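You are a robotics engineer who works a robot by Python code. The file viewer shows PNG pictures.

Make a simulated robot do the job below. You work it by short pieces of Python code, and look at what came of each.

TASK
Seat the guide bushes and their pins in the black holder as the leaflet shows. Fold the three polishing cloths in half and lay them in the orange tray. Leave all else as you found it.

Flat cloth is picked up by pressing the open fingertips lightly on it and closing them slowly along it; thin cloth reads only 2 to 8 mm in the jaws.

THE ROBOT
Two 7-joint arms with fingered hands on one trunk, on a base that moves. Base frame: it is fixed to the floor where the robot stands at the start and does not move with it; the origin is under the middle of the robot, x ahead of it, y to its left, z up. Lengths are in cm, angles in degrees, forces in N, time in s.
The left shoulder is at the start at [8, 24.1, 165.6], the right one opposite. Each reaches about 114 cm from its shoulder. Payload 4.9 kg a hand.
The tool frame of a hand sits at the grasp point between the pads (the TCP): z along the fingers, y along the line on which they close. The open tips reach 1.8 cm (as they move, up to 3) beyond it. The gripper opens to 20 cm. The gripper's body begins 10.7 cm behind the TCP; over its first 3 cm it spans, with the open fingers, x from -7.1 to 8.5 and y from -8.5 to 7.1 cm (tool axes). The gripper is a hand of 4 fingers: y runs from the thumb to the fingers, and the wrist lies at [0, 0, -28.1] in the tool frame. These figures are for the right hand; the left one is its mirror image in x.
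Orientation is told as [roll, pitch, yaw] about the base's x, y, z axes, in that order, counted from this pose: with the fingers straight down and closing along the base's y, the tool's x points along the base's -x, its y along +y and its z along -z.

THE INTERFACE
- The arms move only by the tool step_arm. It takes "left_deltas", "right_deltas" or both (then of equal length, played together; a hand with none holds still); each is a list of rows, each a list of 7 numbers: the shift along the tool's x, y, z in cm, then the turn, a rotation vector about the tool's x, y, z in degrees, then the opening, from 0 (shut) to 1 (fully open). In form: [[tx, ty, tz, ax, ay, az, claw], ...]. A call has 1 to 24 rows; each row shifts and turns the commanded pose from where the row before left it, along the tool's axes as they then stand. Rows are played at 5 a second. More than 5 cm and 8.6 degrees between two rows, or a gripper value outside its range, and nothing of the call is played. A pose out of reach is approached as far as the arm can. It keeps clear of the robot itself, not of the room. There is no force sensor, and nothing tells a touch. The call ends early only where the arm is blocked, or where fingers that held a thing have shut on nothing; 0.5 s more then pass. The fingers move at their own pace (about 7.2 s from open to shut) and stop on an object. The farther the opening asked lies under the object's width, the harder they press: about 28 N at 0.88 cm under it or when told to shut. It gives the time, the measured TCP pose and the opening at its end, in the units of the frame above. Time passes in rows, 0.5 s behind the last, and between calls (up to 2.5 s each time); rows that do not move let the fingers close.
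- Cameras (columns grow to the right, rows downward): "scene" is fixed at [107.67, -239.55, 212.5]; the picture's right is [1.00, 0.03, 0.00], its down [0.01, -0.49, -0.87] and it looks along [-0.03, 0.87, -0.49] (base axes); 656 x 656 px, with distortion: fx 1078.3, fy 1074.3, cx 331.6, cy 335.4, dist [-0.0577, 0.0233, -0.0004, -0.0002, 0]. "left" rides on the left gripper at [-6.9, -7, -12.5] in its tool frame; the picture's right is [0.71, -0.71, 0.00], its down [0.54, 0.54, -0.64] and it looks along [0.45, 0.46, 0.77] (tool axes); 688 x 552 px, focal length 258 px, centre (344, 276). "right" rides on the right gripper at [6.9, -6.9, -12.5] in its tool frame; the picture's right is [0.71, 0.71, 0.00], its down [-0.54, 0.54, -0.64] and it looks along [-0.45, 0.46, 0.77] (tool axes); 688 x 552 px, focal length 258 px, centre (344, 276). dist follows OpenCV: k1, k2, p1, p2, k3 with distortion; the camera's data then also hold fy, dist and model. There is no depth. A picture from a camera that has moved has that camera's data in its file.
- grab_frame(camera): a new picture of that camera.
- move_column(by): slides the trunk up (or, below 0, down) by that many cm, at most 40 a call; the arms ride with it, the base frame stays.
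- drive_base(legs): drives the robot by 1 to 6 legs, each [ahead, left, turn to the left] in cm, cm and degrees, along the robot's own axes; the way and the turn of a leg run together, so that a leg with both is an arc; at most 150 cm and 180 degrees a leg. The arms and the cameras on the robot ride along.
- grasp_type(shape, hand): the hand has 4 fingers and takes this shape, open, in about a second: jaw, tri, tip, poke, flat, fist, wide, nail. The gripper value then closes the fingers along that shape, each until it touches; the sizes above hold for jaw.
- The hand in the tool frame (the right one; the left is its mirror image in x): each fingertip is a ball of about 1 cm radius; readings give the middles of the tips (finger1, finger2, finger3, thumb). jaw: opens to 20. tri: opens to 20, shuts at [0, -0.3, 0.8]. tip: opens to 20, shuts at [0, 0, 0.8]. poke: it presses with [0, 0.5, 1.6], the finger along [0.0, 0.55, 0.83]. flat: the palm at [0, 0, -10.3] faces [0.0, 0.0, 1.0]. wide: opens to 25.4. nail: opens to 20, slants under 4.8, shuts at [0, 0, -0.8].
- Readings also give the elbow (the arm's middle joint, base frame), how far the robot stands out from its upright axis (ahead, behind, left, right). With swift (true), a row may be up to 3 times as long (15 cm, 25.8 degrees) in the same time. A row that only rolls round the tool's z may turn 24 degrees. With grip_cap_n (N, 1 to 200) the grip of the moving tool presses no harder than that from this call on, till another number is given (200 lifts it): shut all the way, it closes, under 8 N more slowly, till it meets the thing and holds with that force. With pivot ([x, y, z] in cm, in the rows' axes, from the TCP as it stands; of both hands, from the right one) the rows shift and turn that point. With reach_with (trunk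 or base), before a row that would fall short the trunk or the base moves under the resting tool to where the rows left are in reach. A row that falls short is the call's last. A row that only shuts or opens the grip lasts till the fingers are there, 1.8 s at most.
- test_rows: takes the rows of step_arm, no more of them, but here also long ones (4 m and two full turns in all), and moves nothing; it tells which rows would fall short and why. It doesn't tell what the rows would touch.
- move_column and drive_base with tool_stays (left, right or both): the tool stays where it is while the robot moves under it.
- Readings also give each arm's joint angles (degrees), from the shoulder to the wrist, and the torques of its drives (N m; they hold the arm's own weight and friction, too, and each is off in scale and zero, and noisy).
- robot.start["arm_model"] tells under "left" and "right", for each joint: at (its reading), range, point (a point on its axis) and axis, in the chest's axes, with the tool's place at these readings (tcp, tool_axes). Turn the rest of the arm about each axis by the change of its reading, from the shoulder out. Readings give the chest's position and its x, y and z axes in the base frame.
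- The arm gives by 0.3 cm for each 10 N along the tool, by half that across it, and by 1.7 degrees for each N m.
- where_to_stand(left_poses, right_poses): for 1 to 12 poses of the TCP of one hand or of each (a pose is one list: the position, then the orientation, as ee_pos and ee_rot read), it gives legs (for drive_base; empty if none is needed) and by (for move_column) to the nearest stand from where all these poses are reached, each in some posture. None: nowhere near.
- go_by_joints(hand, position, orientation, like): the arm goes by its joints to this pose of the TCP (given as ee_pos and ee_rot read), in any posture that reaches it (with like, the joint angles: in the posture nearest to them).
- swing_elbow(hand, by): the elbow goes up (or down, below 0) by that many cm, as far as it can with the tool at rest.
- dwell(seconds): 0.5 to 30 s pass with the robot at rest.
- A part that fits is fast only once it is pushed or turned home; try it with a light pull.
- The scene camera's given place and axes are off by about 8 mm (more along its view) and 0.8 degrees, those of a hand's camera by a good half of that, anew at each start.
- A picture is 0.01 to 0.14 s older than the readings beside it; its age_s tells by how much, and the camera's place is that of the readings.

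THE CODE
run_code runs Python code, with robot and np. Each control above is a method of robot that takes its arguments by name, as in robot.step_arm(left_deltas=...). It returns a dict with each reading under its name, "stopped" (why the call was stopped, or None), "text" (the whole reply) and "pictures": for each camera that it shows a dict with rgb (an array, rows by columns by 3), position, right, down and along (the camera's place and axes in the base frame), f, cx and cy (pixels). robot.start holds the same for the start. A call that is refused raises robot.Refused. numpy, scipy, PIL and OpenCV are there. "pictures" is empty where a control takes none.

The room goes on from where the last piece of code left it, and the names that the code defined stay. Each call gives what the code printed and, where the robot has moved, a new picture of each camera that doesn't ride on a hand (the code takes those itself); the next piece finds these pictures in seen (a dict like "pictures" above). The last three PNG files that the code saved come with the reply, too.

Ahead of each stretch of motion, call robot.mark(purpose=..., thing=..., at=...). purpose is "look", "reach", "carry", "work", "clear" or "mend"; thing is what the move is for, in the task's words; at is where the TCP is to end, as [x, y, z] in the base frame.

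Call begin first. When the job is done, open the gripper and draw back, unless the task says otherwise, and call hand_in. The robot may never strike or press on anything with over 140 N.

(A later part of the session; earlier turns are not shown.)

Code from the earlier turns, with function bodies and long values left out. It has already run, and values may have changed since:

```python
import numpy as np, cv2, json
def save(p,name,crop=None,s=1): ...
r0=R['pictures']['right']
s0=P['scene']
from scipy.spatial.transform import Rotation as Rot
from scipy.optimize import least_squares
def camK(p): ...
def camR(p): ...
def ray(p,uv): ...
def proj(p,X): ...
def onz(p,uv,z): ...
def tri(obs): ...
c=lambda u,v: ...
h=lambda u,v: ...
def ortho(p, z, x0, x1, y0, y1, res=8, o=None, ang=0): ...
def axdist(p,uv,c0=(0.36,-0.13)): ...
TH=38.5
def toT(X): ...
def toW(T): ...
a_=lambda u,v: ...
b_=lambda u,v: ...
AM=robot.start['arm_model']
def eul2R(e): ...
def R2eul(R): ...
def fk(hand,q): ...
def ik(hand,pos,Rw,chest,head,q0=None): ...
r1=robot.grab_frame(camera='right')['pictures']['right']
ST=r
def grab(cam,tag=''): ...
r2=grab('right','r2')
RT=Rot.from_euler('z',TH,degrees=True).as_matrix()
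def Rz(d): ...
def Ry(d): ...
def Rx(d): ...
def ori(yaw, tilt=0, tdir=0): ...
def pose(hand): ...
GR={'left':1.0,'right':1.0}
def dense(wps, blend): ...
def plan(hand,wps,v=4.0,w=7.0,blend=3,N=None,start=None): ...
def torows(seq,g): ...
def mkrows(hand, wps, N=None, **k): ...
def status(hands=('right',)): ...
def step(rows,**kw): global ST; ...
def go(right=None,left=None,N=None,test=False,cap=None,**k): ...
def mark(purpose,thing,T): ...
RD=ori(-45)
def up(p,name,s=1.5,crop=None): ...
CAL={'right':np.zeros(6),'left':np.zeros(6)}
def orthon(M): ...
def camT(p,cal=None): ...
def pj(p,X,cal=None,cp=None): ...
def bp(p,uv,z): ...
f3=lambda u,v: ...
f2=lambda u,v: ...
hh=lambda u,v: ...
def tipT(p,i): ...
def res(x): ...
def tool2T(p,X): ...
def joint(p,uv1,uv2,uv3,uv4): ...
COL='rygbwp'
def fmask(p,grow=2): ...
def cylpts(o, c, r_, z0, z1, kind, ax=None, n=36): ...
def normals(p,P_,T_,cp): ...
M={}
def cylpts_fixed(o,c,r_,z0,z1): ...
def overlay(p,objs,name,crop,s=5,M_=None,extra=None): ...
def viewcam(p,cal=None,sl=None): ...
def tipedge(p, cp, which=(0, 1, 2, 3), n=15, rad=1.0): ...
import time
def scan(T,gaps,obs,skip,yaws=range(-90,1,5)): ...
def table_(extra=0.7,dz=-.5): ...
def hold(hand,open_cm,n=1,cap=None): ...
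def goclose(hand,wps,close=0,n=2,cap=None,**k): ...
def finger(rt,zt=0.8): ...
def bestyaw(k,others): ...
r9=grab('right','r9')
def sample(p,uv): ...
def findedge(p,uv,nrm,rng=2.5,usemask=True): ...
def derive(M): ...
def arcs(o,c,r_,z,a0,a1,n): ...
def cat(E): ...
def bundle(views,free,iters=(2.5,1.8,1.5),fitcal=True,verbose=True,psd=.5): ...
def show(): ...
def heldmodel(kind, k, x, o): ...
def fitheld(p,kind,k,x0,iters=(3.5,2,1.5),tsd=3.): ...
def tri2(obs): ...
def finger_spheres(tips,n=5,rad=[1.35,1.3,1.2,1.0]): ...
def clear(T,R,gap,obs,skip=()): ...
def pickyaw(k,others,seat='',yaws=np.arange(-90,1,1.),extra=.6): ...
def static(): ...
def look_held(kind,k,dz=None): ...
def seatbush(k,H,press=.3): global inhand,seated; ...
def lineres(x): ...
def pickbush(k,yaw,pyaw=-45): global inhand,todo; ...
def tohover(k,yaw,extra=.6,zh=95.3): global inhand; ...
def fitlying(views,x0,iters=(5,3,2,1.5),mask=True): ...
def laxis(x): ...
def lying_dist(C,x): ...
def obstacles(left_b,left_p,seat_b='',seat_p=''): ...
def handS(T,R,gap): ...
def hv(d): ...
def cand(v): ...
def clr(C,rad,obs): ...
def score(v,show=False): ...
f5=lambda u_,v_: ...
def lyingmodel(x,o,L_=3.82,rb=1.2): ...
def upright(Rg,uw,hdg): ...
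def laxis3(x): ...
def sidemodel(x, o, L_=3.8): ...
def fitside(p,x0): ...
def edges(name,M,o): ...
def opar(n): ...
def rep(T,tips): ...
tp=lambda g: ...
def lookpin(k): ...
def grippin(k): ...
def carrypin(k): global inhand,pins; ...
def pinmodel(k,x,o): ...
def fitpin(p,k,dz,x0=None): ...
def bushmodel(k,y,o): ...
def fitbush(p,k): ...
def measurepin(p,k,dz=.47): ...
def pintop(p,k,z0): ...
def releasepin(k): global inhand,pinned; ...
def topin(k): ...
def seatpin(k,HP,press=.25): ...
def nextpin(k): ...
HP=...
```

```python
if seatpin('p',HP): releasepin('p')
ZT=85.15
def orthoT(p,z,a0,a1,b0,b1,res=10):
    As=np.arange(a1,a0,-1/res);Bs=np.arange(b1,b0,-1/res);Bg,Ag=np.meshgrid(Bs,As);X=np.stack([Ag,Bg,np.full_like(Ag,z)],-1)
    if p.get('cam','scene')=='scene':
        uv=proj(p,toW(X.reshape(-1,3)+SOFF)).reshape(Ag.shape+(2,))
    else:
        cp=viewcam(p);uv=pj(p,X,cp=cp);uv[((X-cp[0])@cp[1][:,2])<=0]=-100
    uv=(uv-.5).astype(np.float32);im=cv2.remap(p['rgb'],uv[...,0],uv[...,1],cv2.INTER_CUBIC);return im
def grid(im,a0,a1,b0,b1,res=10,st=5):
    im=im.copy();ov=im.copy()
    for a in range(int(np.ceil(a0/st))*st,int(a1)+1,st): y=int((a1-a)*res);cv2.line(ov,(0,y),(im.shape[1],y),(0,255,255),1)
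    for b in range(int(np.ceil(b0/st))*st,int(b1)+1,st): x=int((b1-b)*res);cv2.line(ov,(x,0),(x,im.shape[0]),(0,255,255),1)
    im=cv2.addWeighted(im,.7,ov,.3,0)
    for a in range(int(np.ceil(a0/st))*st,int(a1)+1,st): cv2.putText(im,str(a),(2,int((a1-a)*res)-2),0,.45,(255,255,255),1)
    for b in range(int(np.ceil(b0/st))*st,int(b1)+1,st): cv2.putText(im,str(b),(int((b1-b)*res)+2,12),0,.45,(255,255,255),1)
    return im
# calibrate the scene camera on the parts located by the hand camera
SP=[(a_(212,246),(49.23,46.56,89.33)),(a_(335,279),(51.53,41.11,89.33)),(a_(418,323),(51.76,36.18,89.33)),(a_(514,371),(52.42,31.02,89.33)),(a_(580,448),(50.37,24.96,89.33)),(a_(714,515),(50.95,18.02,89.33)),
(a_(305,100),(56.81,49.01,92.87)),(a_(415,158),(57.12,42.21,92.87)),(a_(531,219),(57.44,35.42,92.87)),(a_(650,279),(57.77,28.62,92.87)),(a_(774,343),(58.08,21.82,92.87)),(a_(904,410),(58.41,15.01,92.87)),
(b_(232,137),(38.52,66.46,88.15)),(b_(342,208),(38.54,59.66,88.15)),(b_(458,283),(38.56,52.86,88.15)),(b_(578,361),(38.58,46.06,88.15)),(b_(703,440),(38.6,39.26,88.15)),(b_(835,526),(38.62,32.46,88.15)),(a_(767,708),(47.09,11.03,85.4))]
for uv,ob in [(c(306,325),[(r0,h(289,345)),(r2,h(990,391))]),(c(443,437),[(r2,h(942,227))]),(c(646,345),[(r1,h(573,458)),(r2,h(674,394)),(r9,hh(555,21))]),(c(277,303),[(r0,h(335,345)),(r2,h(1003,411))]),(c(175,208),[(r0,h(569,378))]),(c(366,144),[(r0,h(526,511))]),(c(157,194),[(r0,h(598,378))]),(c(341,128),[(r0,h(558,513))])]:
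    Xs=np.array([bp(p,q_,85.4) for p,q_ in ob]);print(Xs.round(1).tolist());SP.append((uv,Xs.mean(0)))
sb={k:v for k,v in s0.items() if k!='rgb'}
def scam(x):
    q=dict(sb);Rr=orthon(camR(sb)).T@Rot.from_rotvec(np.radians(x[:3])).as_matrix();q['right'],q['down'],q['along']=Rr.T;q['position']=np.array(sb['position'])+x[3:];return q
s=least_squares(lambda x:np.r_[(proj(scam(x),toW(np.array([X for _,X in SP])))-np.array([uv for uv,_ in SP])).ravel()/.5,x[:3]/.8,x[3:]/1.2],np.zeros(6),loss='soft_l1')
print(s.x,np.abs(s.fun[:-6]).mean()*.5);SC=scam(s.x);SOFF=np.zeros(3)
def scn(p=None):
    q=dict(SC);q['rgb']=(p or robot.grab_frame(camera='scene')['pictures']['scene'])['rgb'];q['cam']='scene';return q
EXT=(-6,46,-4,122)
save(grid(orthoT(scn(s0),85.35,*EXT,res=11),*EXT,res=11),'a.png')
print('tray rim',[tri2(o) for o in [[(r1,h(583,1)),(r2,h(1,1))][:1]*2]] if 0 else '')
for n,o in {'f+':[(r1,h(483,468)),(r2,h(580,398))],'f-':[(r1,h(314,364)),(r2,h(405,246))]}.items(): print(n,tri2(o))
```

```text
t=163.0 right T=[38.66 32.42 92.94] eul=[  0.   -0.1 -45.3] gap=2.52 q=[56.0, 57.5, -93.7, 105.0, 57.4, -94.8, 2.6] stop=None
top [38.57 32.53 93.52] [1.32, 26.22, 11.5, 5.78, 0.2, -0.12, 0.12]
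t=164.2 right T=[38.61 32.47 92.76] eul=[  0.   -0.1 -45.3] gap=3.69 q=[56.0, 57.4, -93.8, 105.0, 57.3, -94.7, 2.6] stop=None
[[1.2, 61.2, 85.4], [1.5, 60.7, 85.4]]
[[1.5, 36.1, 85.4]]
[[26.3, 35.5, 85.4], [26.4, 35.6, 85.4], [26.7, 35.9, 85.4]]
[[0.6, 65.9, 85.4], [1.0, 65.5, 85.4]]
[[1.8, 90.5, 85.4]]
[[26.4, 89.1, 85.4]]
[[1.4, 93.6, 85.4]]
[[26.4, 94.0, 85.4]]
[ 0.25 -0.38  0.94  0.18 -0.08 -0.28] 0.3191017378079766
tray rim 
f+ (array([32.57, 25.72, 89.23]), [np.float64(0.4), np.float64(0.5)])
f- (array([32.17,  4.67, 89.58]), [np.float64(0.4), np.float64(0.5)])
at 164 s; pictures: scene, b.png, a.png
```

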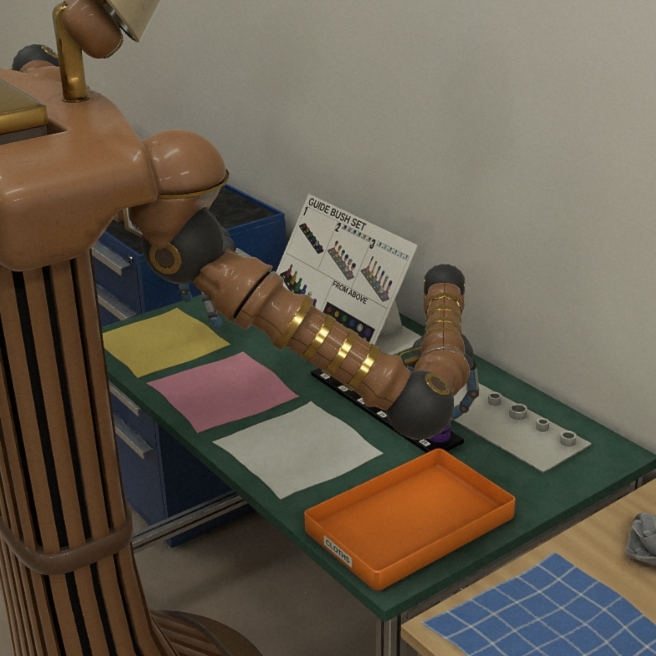

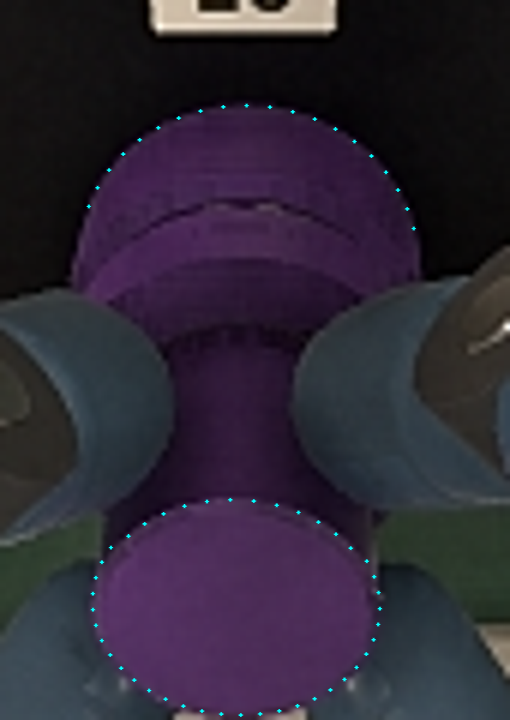

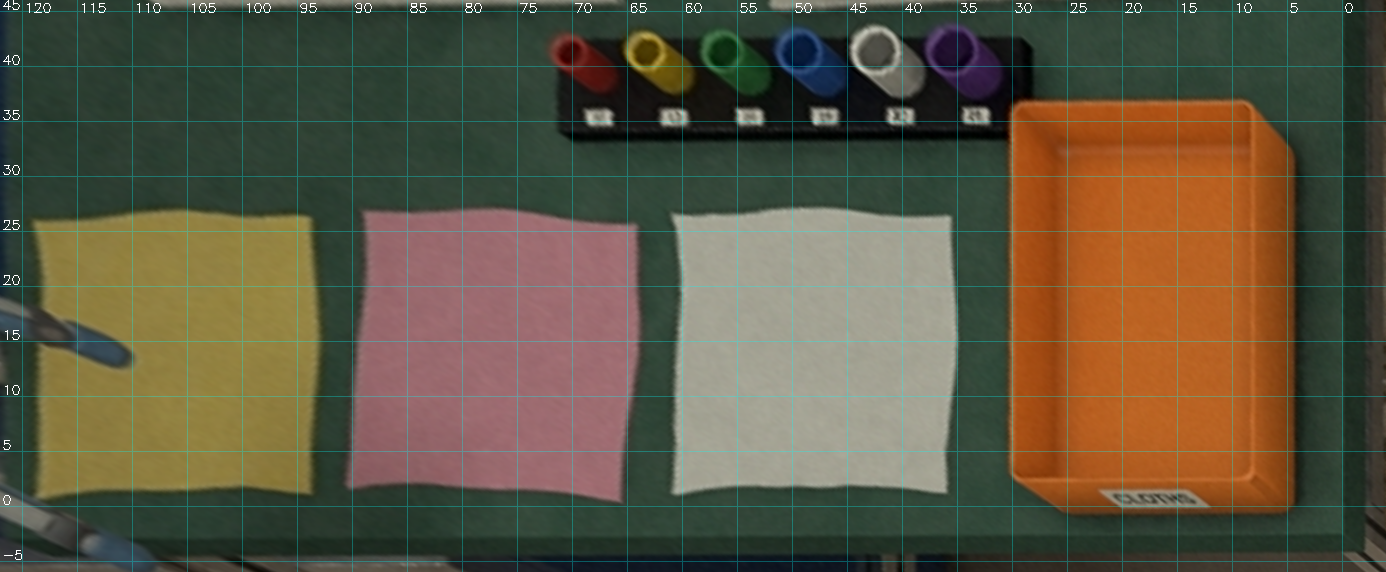

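```python
def segd(a0,a1,b0,b1,n=12):
    t=np.linspace(0,1,n)[:,None];A_=a0+(a1-a0)*t;B_=b0+(b1-b0)*t;return np.linalg.norm(A_[:,None]-B_[None],axis=2).min()
def ikT(hand,T,R,rob,cz,q0=None):
    ch=np.r_[toW(rob[:2]),cz]+np.r_[.7*np.cos(np.radians(TH+rob[2])),.7*np.sin(np.radians(TH+rob[2])),0]
    Rc=Rz(TH+rob[2]);p=Rc.T@(toW(T)-ch);Rt=Rc.T@RT@R;m=AM[hand];lo,hi=np.array(m['range']).T;mid=(lo+hi)/2;hw=(hi-lo)/2
    q0=np.array(q0,float)
    def f(q):
        x,R_,_=fk(hand,q);return np.r_[x-p,30*Rot.from_matrix(R_@Rt.T).as_rotvec(),0.0005*(q-q0),.08*((q-mid)/hw)**6]
    r=least_squares(f,np.clip(q0,lo+1,hi-1),bounds=(lo,hi),max_nfev=40)
    return r.x,np.linalg.norm(r.fun[:6]),toT((Rc@fk(hand,r.x)[2].T).T+ch),np.minimum(r.x-lo,hi-r.x).min()
QL=[46,45,-95,105,45,-100,60];QR=[56,57,-94,105,57,-95,3]
def pair(b,z,rob,cz,leftfar,aa=(3,25),yl=-135,yr=-45,show=True):
    TL=np.array([aa[1] if leftfar else aa[0],b,z]);TR=np.array([aa[0] if leftfar else aa[1],b,z])
    ql,el,pl,ml=ikT('left',TL,ori(yl),rob,cz,QL);qr,er,pr,mr=ikT('right',TR,ori(yr),rob,cz,QR)
    d=min(segd(pl[3],pl[5],pr[5],TR),segd(pr[3],pr[5],pl[5],TL),segd(pl[3],pl[5],pr[3],pr[5]))
    if show: print(f"  b={b} z={z} L{ql.round(0)} e{el:.1f} m{ml:.0f} R{qr.round(0)} e{er:.1f} m{mr:.0f} d={d:.0f}")
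    return max(el,er),min(ml,mr),d
for rob,cz,lf in [((-23.7,58.1,-1.2),155,False),((-23.7,58.1,-1.2),155,True),((-32,48,-1.2),152,False),((-32,48,-1.2),152,True),((-30,52,-25),155,True)]:
    print(rob,cz,'left far' if lf else 'left near')
    for b,z,aa in [(106,87,(2,26)),(77,87,(2,26)),(77,102.5,(3,25)),(48,87,(2,26)),(48,102.5,(3,25)),(23,101,(5,27)),(10,88,(5,27))]: pair(b,z,rob,cz,lf,aa)
```

```text
(-23.7, 58.1, -1.2) 155 left near
  b=106 z=87 L[ 107.   77. -147.  121.   41.  -54.   -6.] e0.0 m0 R[-57.  59. -40.  11.  36. -63.  19.] e4.6 m9 d=21
  b=77 z=87 L[  74.   56. -147.  129.   31.  -81.   36.] e2.7 m0 R[ -0.  47. -91.  78.  48. -81.  36.] e0.0 m34 d=20
  b=77 z=102.5 L[  61.   72. -139.  147.   40.  -82.   54.] e1.5 m0 R[  2.  63. -96.  95.  63. -87.  49.] e0.0 m28 d=20
  b=48 z=87 L[  27.   34. -120.  112.   29.  -93.   55.] e0.0 m22 R[  51.   44. -113.  104.   40.  -85.   18.] e0.0 m30 d=21
  b=48 z=102.5 L[  12.   56. -111.  127.   52.  -96.   76.] e0.0 m19 R[  45.   64. -110.  121.   58.  -88.   35.] e0.0 m26 d=20
  b=23 z=101 L[-24.  54. -84.  88.  54. -93.  65.] e0.0 m22 R[  76.   67. -112.  118.   59.  -83.    2.] e0.0 m29 d=15
  b=10 z=88 L[-56.  55. -69.  35.  53. -73.  46.] e0.0 m33 R[  84.   60. -116.   98.   55.  -72.  -20.] e0.0 m23 d=11
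(-23.7, 58.1, -1.2) 155 left far
  b=106 z=87 L[  86.   64. -122.   99.   56.  -67.  -16.] e0.0 m21 R[-58.  54. -70.  37.  53. -72.  48.] e0.0 m35 d=14
  b=77 z=87 L[  65.   50. -120.  108.   43.  -80.   15.] e0.0 m27 R[   3.   36. -104.  101.   35.  -90.   59.] e0.0 m25 d=20
  b=77 z=102.5 L[  60.   67. -114.  125.   58.  -86.   27.] e0.0 m22 R[  -5.   61. -105.  116.   58.  -91.   77.] e0.0 m24 d=20
  b=48 z=87 L[ 19.  43. -98.  90.  43. -84.  34.] e0.0 m31 R[  54.   53. -145.  127.   28.  -81.   53.] e0.0 m2 d=23
  b=48 z=102.5 L[ 19.  56. -96. 107.  56. -94.  45.] e0.0 m21 R[  47.   62. -132.  145.   42.  -92.   61.] e0.0 m2 d=21
  b=23 z=101 L[-22.  58. -75.  65.  56. -88.  39.] e0.0 m27 R[  92.   80. -138.  143.   44.  -72.   17.] e0.0 m4 d=22
  b=10 z=88 L[-55.  60. -38.  11.  34. -64.  19.] e4.5 m9 R[  98.   78. -144.  120.   45.  -54.   -3.] e0.0 m3 d=19
(-32, 48, -1.2) 152 left near
  b=106 z=87 L[  98.   84. -139.  110.   61.  -48.  -18.] e0.0 m8 R[-55.  65. -64.  11.  58. -55.  20.] e13.0 m9 d=21
  b=77 z=87 L[  85.   65. -141.  128.   37.  -73.   20.] e0.0 m6 R[-22.  55. -77.  48.  56. -76.  25.] e0.0 m39 d=22
  b=77 z=102.5 L[  82.   77. -127.  144.   52.  -81.   26.] e0.0 m3 R[-14.  66. -83.  69.  65. -87.  36.] e0.0 m28 d=21
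  b=48 z=87 L[  44.   43. -125.  119.   35.  -91.   46.] e0.0 m22 R[ 27.  49. -99.  90.  49. -83.  22.] e0.0 m32 d=21
  b=48 z=102.5 L[  30.   66. -114.  134.   57.  -91.   65.] e0.0 m13 R[  27.   68. -100.  105.   66.  -87.   35.] e0.0 m28 d=21
  b=23 z=101 L[ -6.  56. -90. 101.  57. -96.  61.] e0.0 m19 R[  57.   67. -103.  110.   64.  -86.   10.] e0.0 m29 d=17
  b=10 z=88 L[-30.  50. -77.  64.  49. -83.  49.] e0.0 m32 R[  70.   54. -105.   95.   52.  -81.  -13.] e0.0 m34 d=11
(-32, 48, -1.2) 152 left far
  b=106 z=87 L[  82.   60. -105.   82.   61.  -73.  -35.] e0.0 m25 R[-68.  64. -65.  11.  60. -62.  33.] e5.6 m9 d=12
  b=77 z=87 L[  66.   55. -111.  100.   51.  -79.   -0.] e0.0 m36 R[-16.  47. -91.  83.  48. -85.  56.] e0.0 m30 d=16
  b=77 z=102.5 L[  67.   68. -105.  115.   64.  -87.    8.] e0.0 m28 R[-14.  65. -94.  97.  65. -89.  66.] e0.0 m26 d=16
  b=48 z=87 L[  30.   51. -101.   91.   51.  -82.   25.] e0.0 m33 R[  43.   42. -123.  118.   34.  -91.   44.] e0.0 m24 d=22
  b=48 z=102.5 L[  29.   68. -101.  107.   66.  -87.   36.] e0.0 m28 R[  29.   64. -113.  133.   56.  -92.   62.] e0.0 m14 d=21
  b=23 z=101 L[ -7.  58. -76.  73.  56. -93.  32.] e0.0 m22 R[  75.   69. -124.  140.   51.  -87.   27.] e0.0 m7 d=21
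  b=10 z=88 L[-46.  61. -36.  11.  33. -69.   9.] e1.0 m9 R[  89.   69. -134.  123.   46.  -70.    4.] e0.0 m13 d=18
(-30, 52, -25) 155 left far
  b=106 z=87 L[ 102.   84. -140.   92.   78.  -41.  -21.] e0.0 m5 R[-87.  61. -54.  11.  49. -60.  27.] e6.8 m9 d=23
  b=77 z=87 L[  91.   70. -133.  111.   51.  -62.   18.] e0.0 m14 R[-36.  42. -83.  76.  42. -84.  41.] e0.0 m31 d=21
  b=77 z=102.5 L[  91.   86. -126.  128.   63.  -65.   24.] e0.0 m16 R[-32.  57. -88.  91.  57. -92.  52.] e0.0 m23 d=20
  b=48 z=87 L[  63.   47. -114.  104.   43.  -82.   33.] e0.0 m33 R[  23.   40. -117.  109.   35.  -88.   29.] e0.0 m27 d=23
  b=48 z=102.5 L[  59.   63. -109.  120.   57.  -89.   46.] e0.0 m26 R[  13.   58. -109.  123.   54.  -93.   44.] e0.0 m22 d=22
  b=23 z=101 L[ 22.  53. -85.  89.  53. -94.  45.] e0.0 m21 R[  52.   61. -115.  127.   52.  -89.   12.] e0.0 m20 d=22
  b=10 z=88 L[ -7.  52. -73.  48.  51. -76.  34.] e0.0 m39 R[  69.   51. -120.  109.   44.  -81.  -16.] e0.0 m27 d=21
at 164 s; pictures: none, as the robot has not moved
```

```python
POS=[(106,87,(1.5,26.5)),(106,102.5,(3,25)),(77,102.5,(3,25)),(48,87,(2,26)),(48,102.5,(3,25)),(23,101,(5,27)),(10,88,(5,27))]
t0=time.time();out=[]
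for hd in (-10,-20,-30):
  for ra in (-24,-29):
    for rb in (58,63,68):
      for cz in (148,155):
        r_=[pair(b,z,(ra,rb,hd),cz,True,aa,show=False) for b,z,aa in POS]
        out.append((round(max(x[0] for x in r_),1),round(min(x[1] for x in r_)),round(min(x[2] for x in r_)),(ra,rb,hd),cz))
out.sort(key=lambda x:(x[0],-x[1]))
for x in out[:12]: print(x)
print(time.time()-t0)
```

```text
(np.float64(0.0), 7, 17, (-29, 58, -20), 148)
(np.float64(0.0), 5, 18, (-24, 58, -20), 148)
(np.float64(0.0), 2, 19, (-29, 63, -30), 148)
(np.float64(0.0), 0, 20, (-24, 63, -30), 148)
(np.float64(0.0), 0, 20, (-24, 63, -30), 155)
(np.float64(0.1), 0, 15, (-24, 58, -10), 148)
(np.float64(0.4), 0, 20, (-24, 58, -30), 148)
(np.float64(0.5), 2, 18, (-24, 63, -20), 148)
(np.float64(0.7), 6, 18, (-24, 58, -20), 155)
(np.float64(0.7), 1, 19, (-29, 58, -30), 148)
(np.float64(0.8), 1, 20, (-24, 68, -30), 148)
(np.float64(1.3), 3, 19, (-29, 63, -30), 155)
23.797805070877075
at 164 s; pictures: none, as the robot has not moved
```

```python
def driveto(a,b,hd,**kw):
    global ST
    x,y,h0=ST['robot x, y, heading'];d=Rz(-h0)[:2,:2]@(toW([a,b])-[x,y]);dh=TH+hd-h0;th=np.radians(dh)
    V=np.eye(2) if abs(th)<1e-3 else np.array([[np.sin(th),-(1-np.cos(th))],[1-np.cos(th),np.sin(th)]])/th
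    u_=np.linalg.solve(V,d);ST=robot.drive_base(legs=[[float(u_[0]),float(u_[1]),float(dh)]],**kw)
    print('base',toT(ST['robot x, y, heading'][:2]),ST['robot x, y, heading'][2]-TH);status(('left','right'))
G0=6.5
pr,Rr=pose('right');pl,Rl=pose('left')
mark('clear','purple pin',pr+[0,0,10])
step({'right':[[0,0,-1.2,0,0,0,GR['right']],[0,0,-1.6,0,0,0,GR['right']],[0,0,-1.2,0,0,0,G0/20]],'left':[[0,0,0,0,0,0,G0/20]]*3})
mark('reach','white polishing cloth',(1,48.3,87))
ST=robot.move_column(by=6)
pe=grab('right','after pins')
driveto(-29,52,-22)
print(ST['chest position'])
pe2=grab('left','after drive');pe3=grab('right','after drive')
save(pe,'a.png',s=2);up(pe2,'b.png',2)
```

```text
t=165.3 right T=[38.65 32.44 96.81] eul=[  0.   -0.1 -45.3] gap=6.37 q=[55.5, 59.8, -91.1, 107.6, 60.5, -97.7, 4.3] stop=None
t=165.3 left T=[26.99 94.13 99.96] eul=[  16.1   15.2 -137.7] gap=15.22 q=[76.5, 102.2, -129.3, 138.7, 40.1, -47.5, 33.4] stop=None
base [-28.62  51.73] -21.9
t=168.3 left T=[ 31.37  67.78 105.87] eul=[  16.1   15.1 -158.6] gap=6.47 q=[76.5, 102.1, -129.3, 138.6, 40.0, -47.5, 33.4] stop=None
t=168.3 right T=[ 20.33   6.05 102.75] eul=[ -0.2  -0.1 -66. ] gap=6.45 q=[55.4, 60.0, -91.4, 107.5, 60.6, -97.5, 4.4] stop=None
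[58.12, -80.29, 150.09]
at 168 s; pictures: scene, a.png, b.png
```

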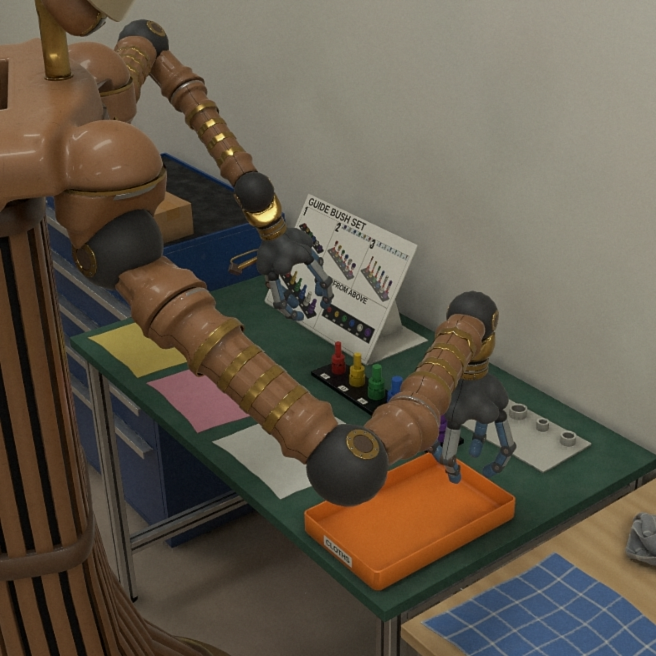

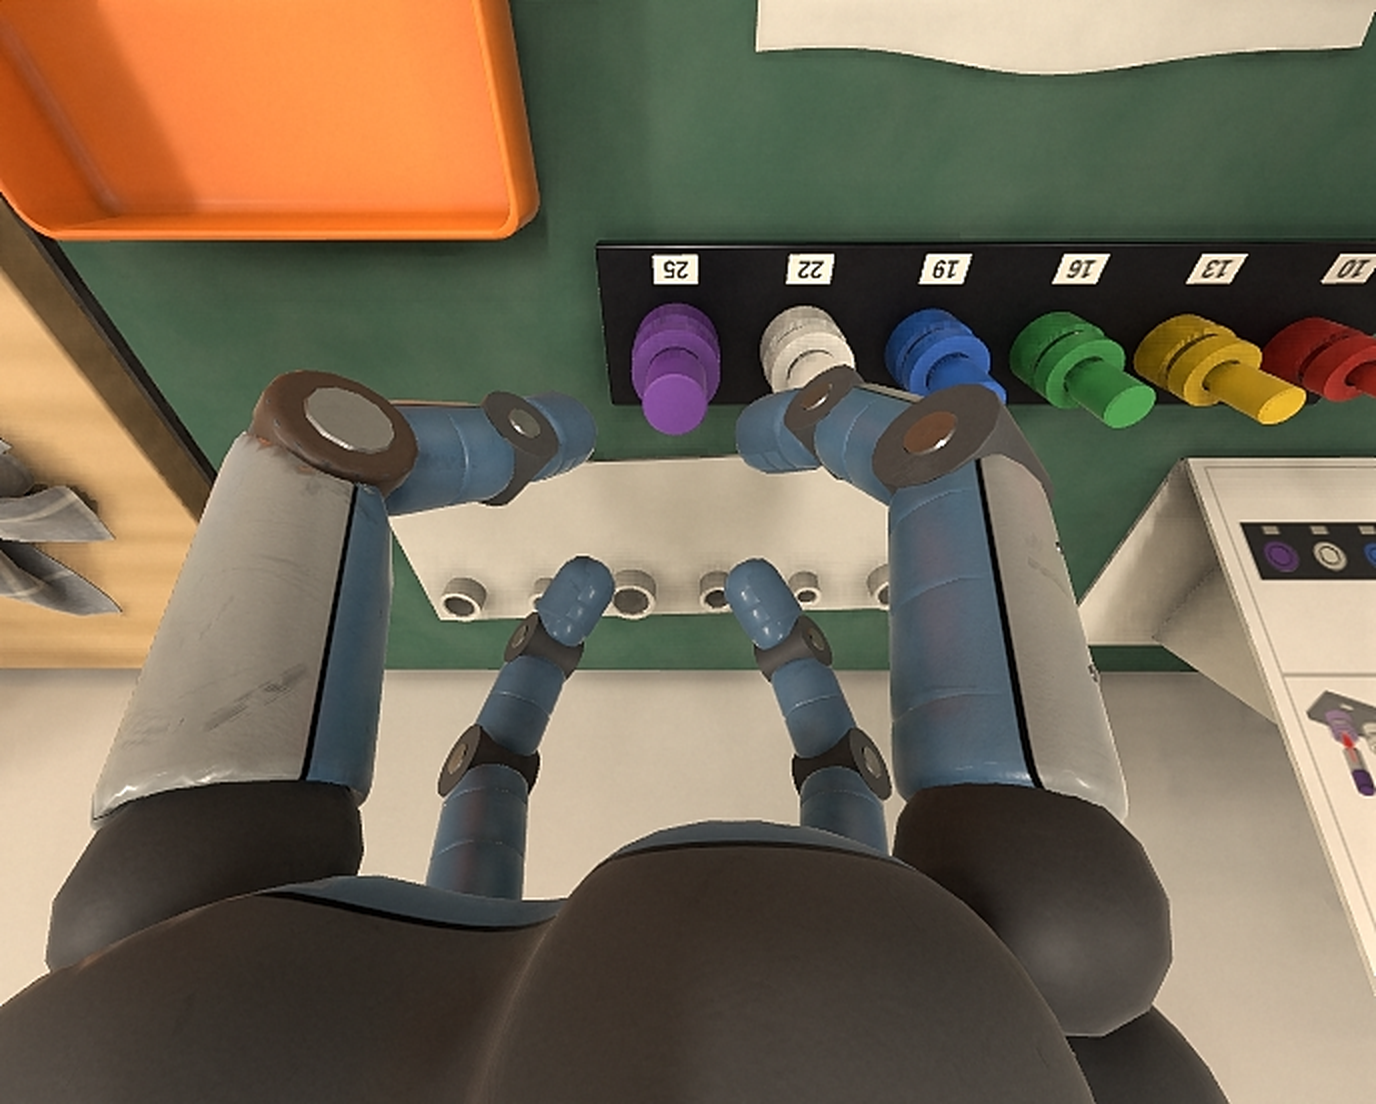

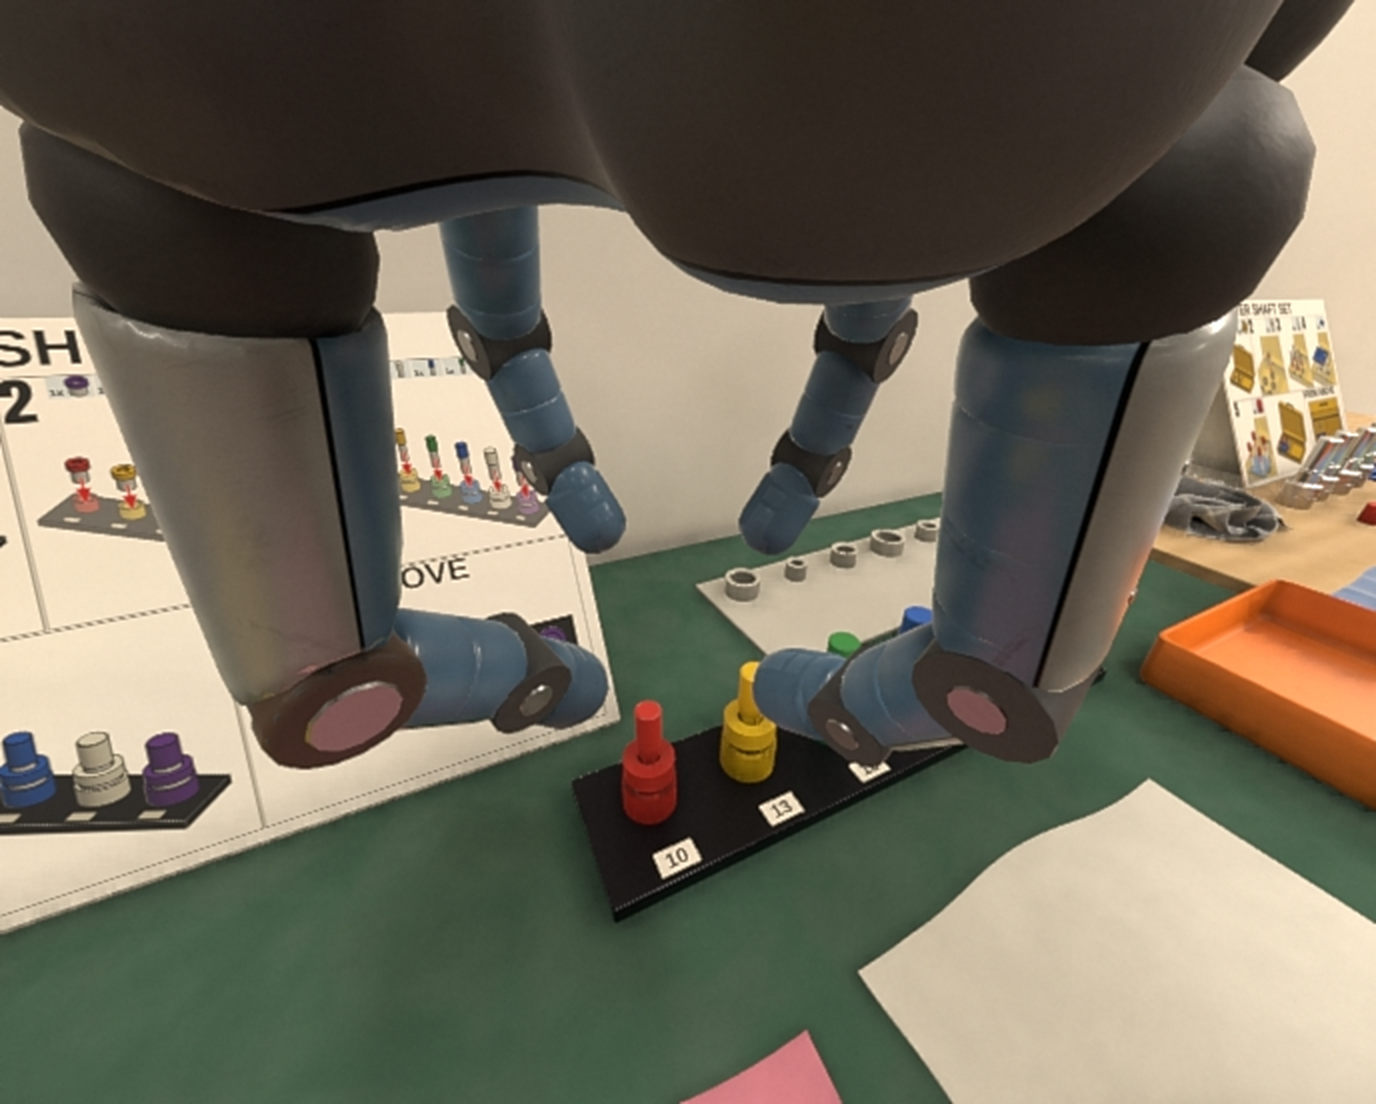

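```python
bundle([(pe,['s'+k for k in COL]+['Q'+k for k in 'ygbp'],None)],['Qz'+k for k in 'ygbp'],fitcal=False);print({k:round(M['Qz'+k],2) for k in 'ygbp'})
LD=ori(-135)
CL={'white':dict(n=(1.85,48.3),f=(27.0,48.0))}
TR0=np.array([.85,48.3,90.]);TL0=np.array([28.0,48.0,90.])
Rp=[(TR0+[2,-5,7],RD),(TR0,RD)];Lp=[(TL0+[-.5,2,9],LD),(TL0,LD)]
go(right=Rp,left=Lp,test=True,blend=5)
```

```text
med 0.25 [('after pins', 'Qg', 44, 0.46)]
after pins [-0.11  0.1  -0.11 -0.01 -0.04 -0.11]
{'y': np.float64(93.49), 'g': np.float64(93.53), 'b': np.float64(93.06), 'p': np.float64(93.49)}
14 rows every row is in reach
left fingertips at the last pose, as now bent (base frame): [[104.0, -52.7, 89.3], [108.7, -49.0, 89.3], [105.0, -44.4, 89.3], [100.3, -48.1, 89.3]]
right fingertips at the last pose, as now bent (base frame): [[78.9, -64.7, 89.2], [83.6, -61.0, 89.2], [87.3, -65.7, 89.2], [82.6, -69.4, 89.2]]
at 168 s; pictures: scene
```

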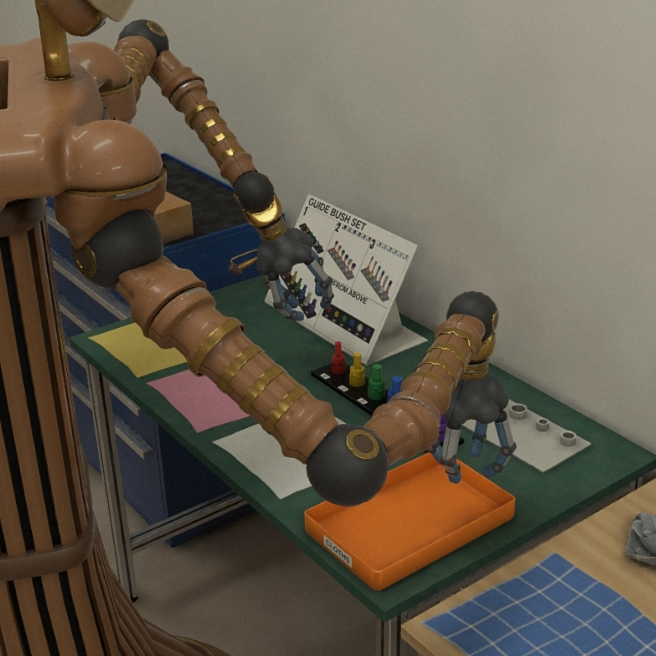

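```python
M['Qzb']=93.52
go(right=Rp,left=Lp,blend=5)
w1r=grab('right','w1r');w1l=grab('left','w1l')
up(w1r,'a.png',2);up(w1l,'b.png',2)
print(ST['left_joint torques'],ST['right_joint torques'])
```

```text
t=171.6 left T=[27.88 47.86 90.  ] eul=[  -0.1   -0.2 -134.9] gap=6.47 q=[43.4, 78.9, -125.5, 110.2, 64.7, -62.0, 53.9] stop=None
t=171.6 right T=[ 0.71 48.21 89.98] eul=[ -0.2  -0.1 -45.1] gap=6.45 q=[24.0, 44.1, -116.0, 121.2, 38.8, -96.6, 38.3] stop=None
[-0.42, 27.63, 13.02, 6.04, -0.13, 0.01, -0.19] [2.56, 15.15, 8.99, 9.56, 0.29, -0.02, 0.04]
at 172 s; pictures: scene, a.png, b.png
```

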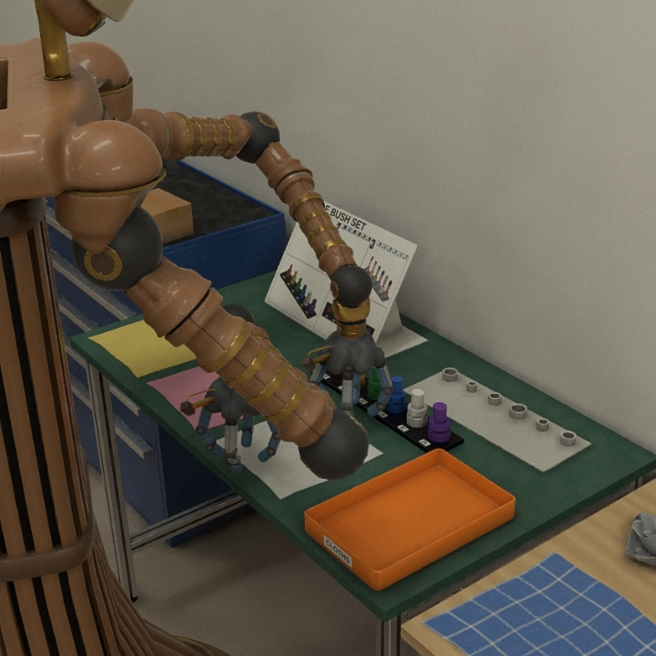

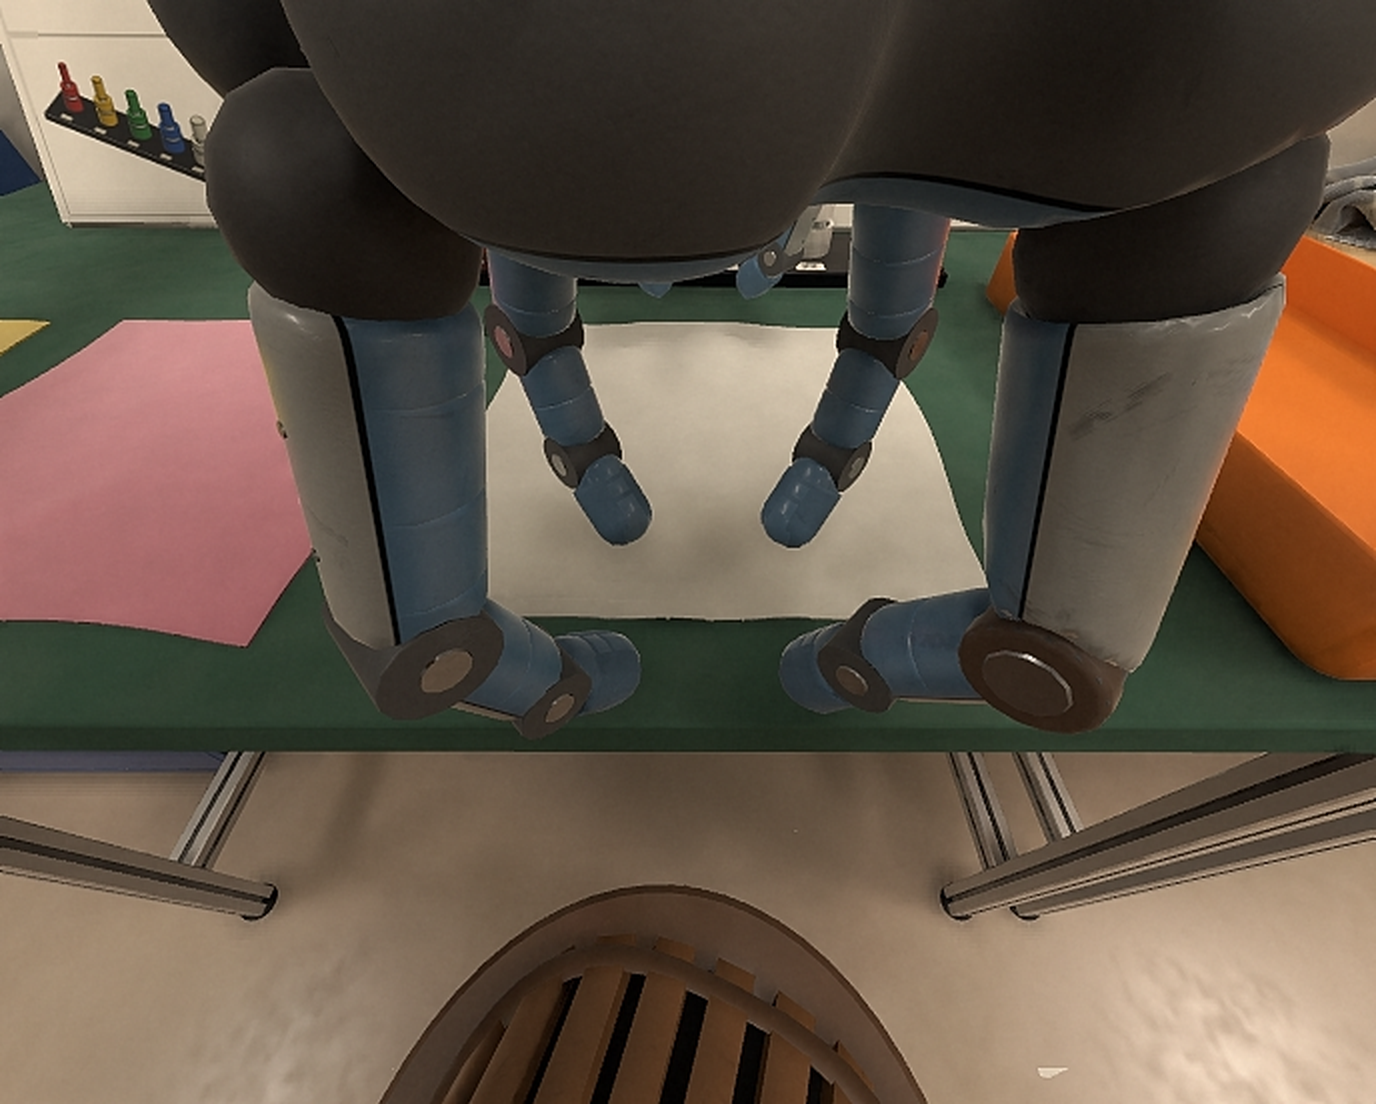

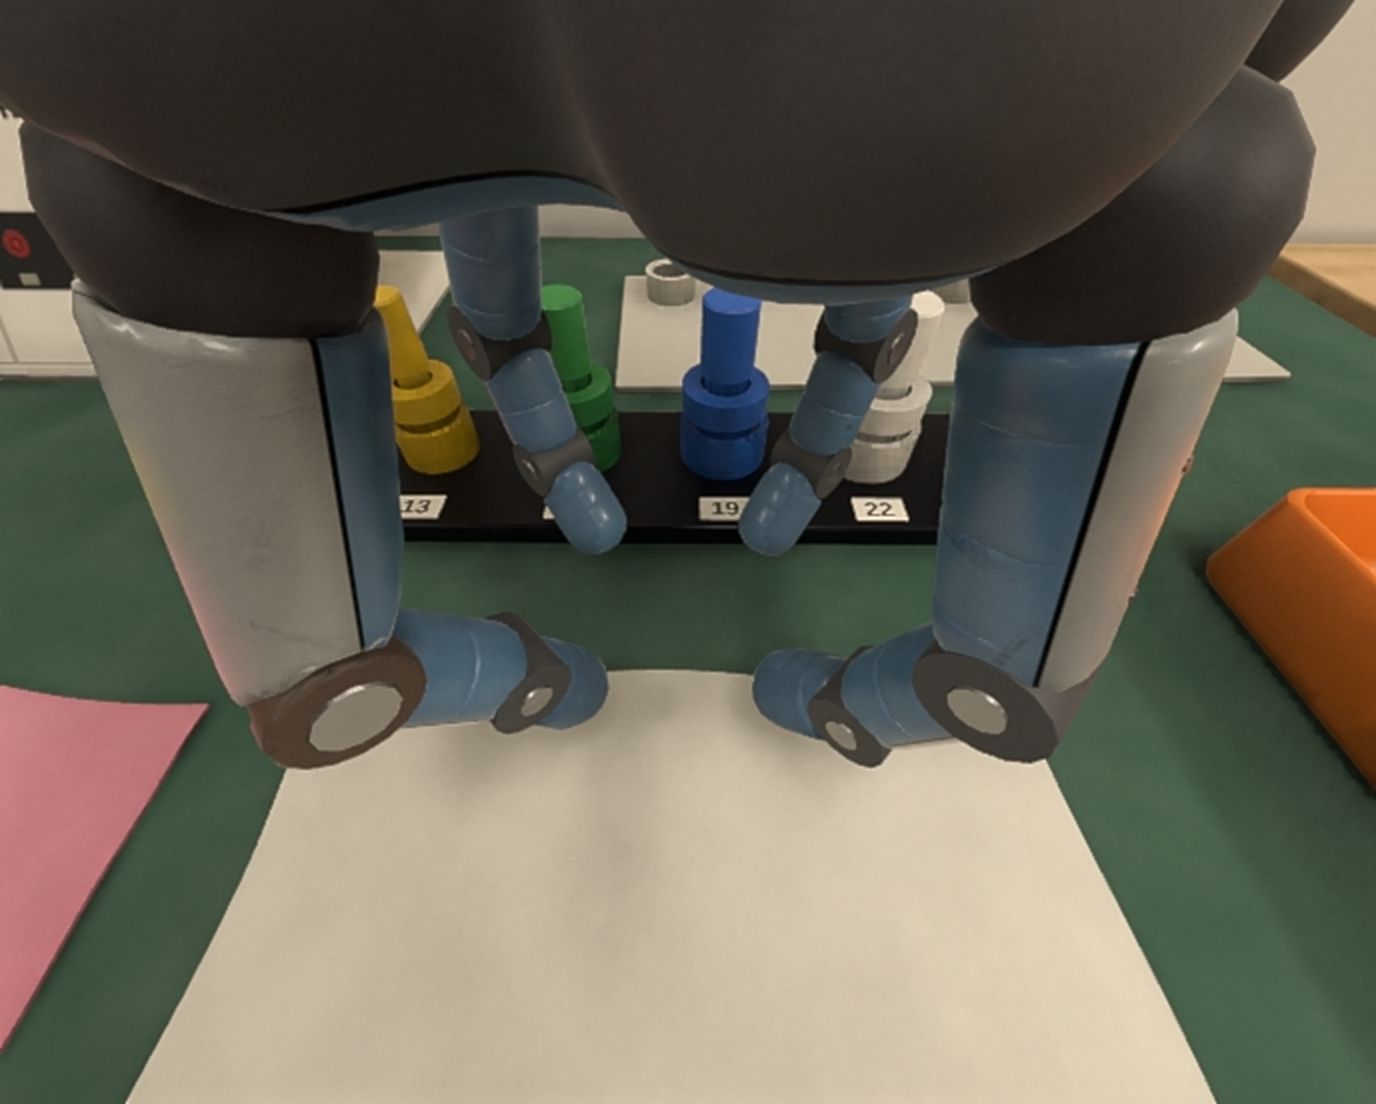

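```python
M0=dict(M)
LV=[(w1l,['ub','ug','uy','uw','Qb','Qg'],(0,1,2,3)),(pe2,['ur','uy','Qr'],(0,1,2,3))]
for p,_,_ in LV: p.pop('mask',None);p['slack']=np.zeros(6)
def tipc(p):
    return pj(p,np.array([tool2T(p,t) for t in p['tips']]))
print(tipc(w1l))
ro=lambda u_,v_:((1376-u_)/2,(1104-v_)/2)
obs=[(w1l,tool2T(w1l,w1l['tips'][1]),ro(598,526)),(w1l,tool2T(w1l,w1l['tips'][2]),ro(768,528)),(w1l,(38.58,46.06,93.52),ro(731,297)),(w1l,(38.56,52.86,93.52),ro(561,295)),(w1l,(34.6,46.06,86.15),ro(724,508)),(w1l,(34.6,39.26,86.15),ro(880,509)),
(pe2,(38.52,66.46,93.52),ro(649,708)),(pe2,(34.55,66.46,86.15),ro(677,857)),(pe2,(34.55,59.66,86.15),ro(781,807))]
print([(pj(p,X)-uv).round(1).tolist() for p,X,uv in obs])
print('label',bp(r9,hh(674,329),86.15))
s=least_squares(lambda x:np.r_[np.concatenate([pj(p,X,x)-uv for p,X,uv in obs]),x/.5],np.zeros(6),loss='soft_l1');print(s.x,s.fun)
CAL['left']=s.x.copy()
bundle(LV,[],iters=(2.5,1.5))
overlay(w1l,['ub','ug','uy','uw','Qb','Qg'],'a.png',(200,170,520,430),4,extra=tipedge(w1l,viewcam(w1l))[0]);
```

```text
[[291.55 217.82]
 [303.68 293.85]
 [386.06 293.43]
 [397.54 218.12]]
[[-85.3, 4.8], [82.1, 5.4], [-1.2, 0.7], [1.5, -0.3], [-1.4, 2.3], [0.8, 2.6], [-0.4, 2.7], [-2.0, 3.1], [-1.6, 2.2]]
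label [34.7  39.18 86.15]
[ 0.35 -0.1  -0.27 -0.04  0.38  0.26] [-84.95   1.08  83.65   2.06  -1.15  -0.8    2.95  -1.22  -0.86  -0.27   0.54  -0.28   0.92   0.27  -0.44   0.29  -0.43  -0.33   0.7   -0.2   -0.55  -0.08
   0.76   0.52]
cal [ 0.22  0.01 -0.37 -0.14  0.4   0.38] sd [0.2  0.15 0.11 0.05 0.06 0.06]
med 0.21 [('w1l', 'tips', 57, 0.46), ('after drive', 'Qr', 41, 0.52), ('after drive', 'tips', 59, 0.72)]
w1l [-0.02  0.03 -0.01 -0.    0.    0.03]
after drive [ 0.02  0.01 -0.02  0.06  0.01 -0.04]
at 172 s; pictures: a.png
```

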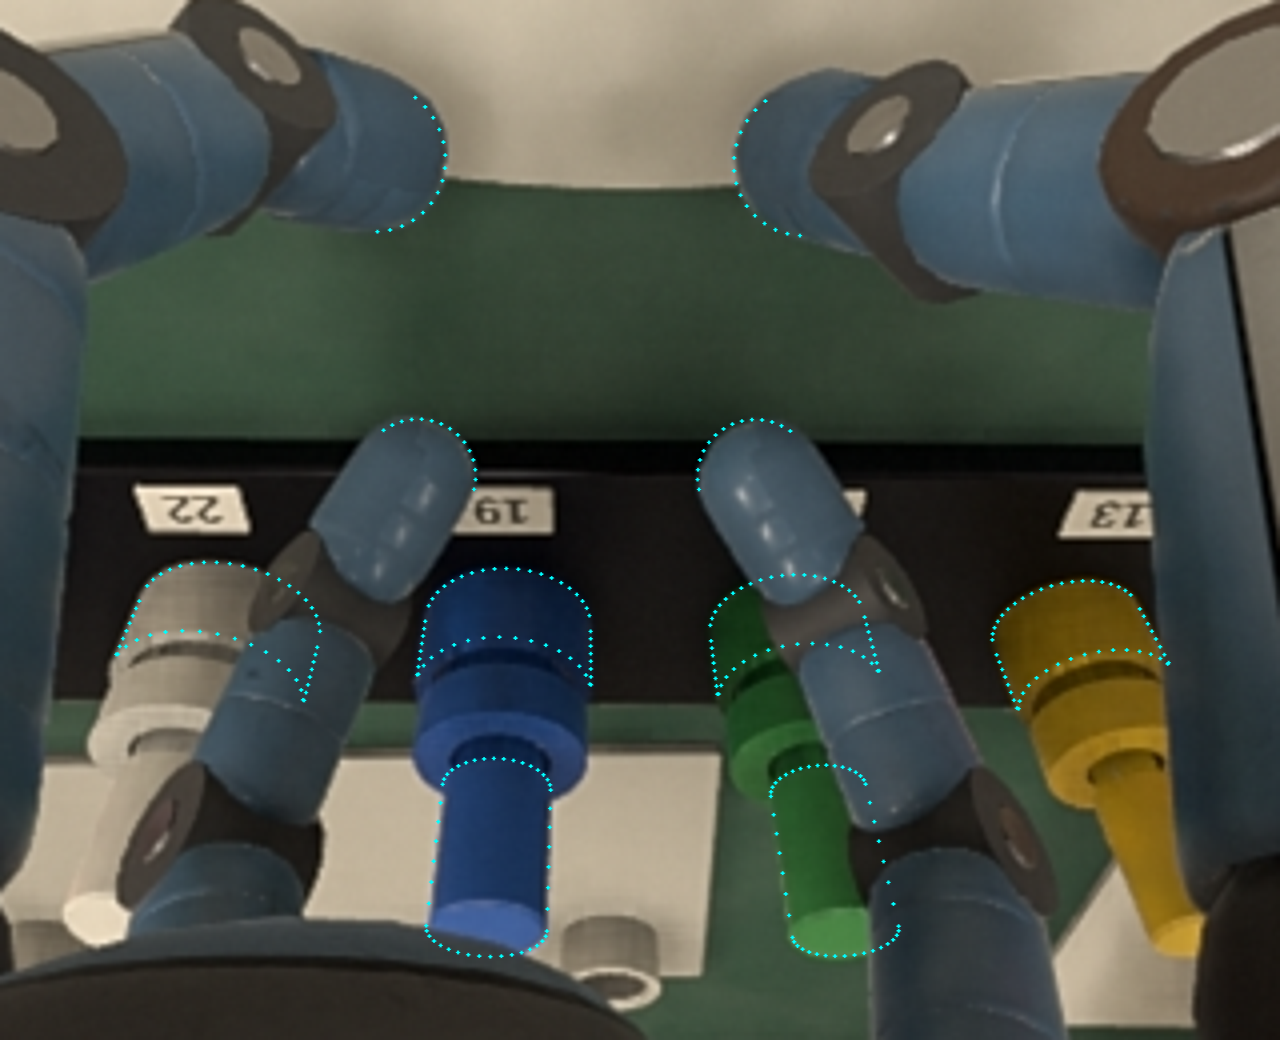

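```python
def bpv(p,uv,z):
    o,R=viewcam(p);v=R@np.array([(uv[0]-p['cx'])/p['f'],(uv[1]-p['cy'])/p['f'],1]);return o+v*(z-o[2])/v[2]
t=bpv(w1l,(200+580/4,170+474/4),86.15);print(t,[ (z,bpv(w1l,(200+580/4,170+441/4),z)[0].round(2)) for z in (85.0,85.15,85.3)])
print('plate front from above',bpv(pe,hh(800,244),86.15),bpv(pe,hh(800,241),85.15))
print('corner',tri2([(pe,hh(757,51)),(r9,hh(555,21)),(pe2,ro(1149,780))]),tri2([(pe,hh(1362,46)),(pe2,ro(858,971))]))
print('pink far-',tri2([(w1l,ro(208,704)),(pe2,ro(807,1031))]),'near-',tri2([(w1r,ro(246,646)),(r2,h(1003,411))]))
E2=(-4,34,28,68)
a=np.hstack([grid(orthoT(p,85.4,*E2,res=16),*E2,res=16,st=2) for p in (w1r,w1l)]);save(a,'a.png')
```

```text
[33.58 47.77 86.15] [(85.0, np.float64(33.64)), (85.15, np.float64(33.51)), (85.3, np.float64(33.38))]
plate front from above [33.57 38.55 86.15] [33.6  38.72 85.15]
corner (array([26.68, 35.91, 85.06]), [np.float64(0.3), np.float64(0.3), np.float64(0.2)]) (array([26.53, 60.83, 85.47]), [np.float64(1.0), np.float64(0.8)])
pink far- (array([25.9 , 64.26, 85.26]), [np.float64(0.3), np.float64(0.3)]) near- (array([ 0.86, 65.84, 85.05]), [np.float64(1.4), np.float64(0.6)])
at 172 s; pictures: a.png
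```

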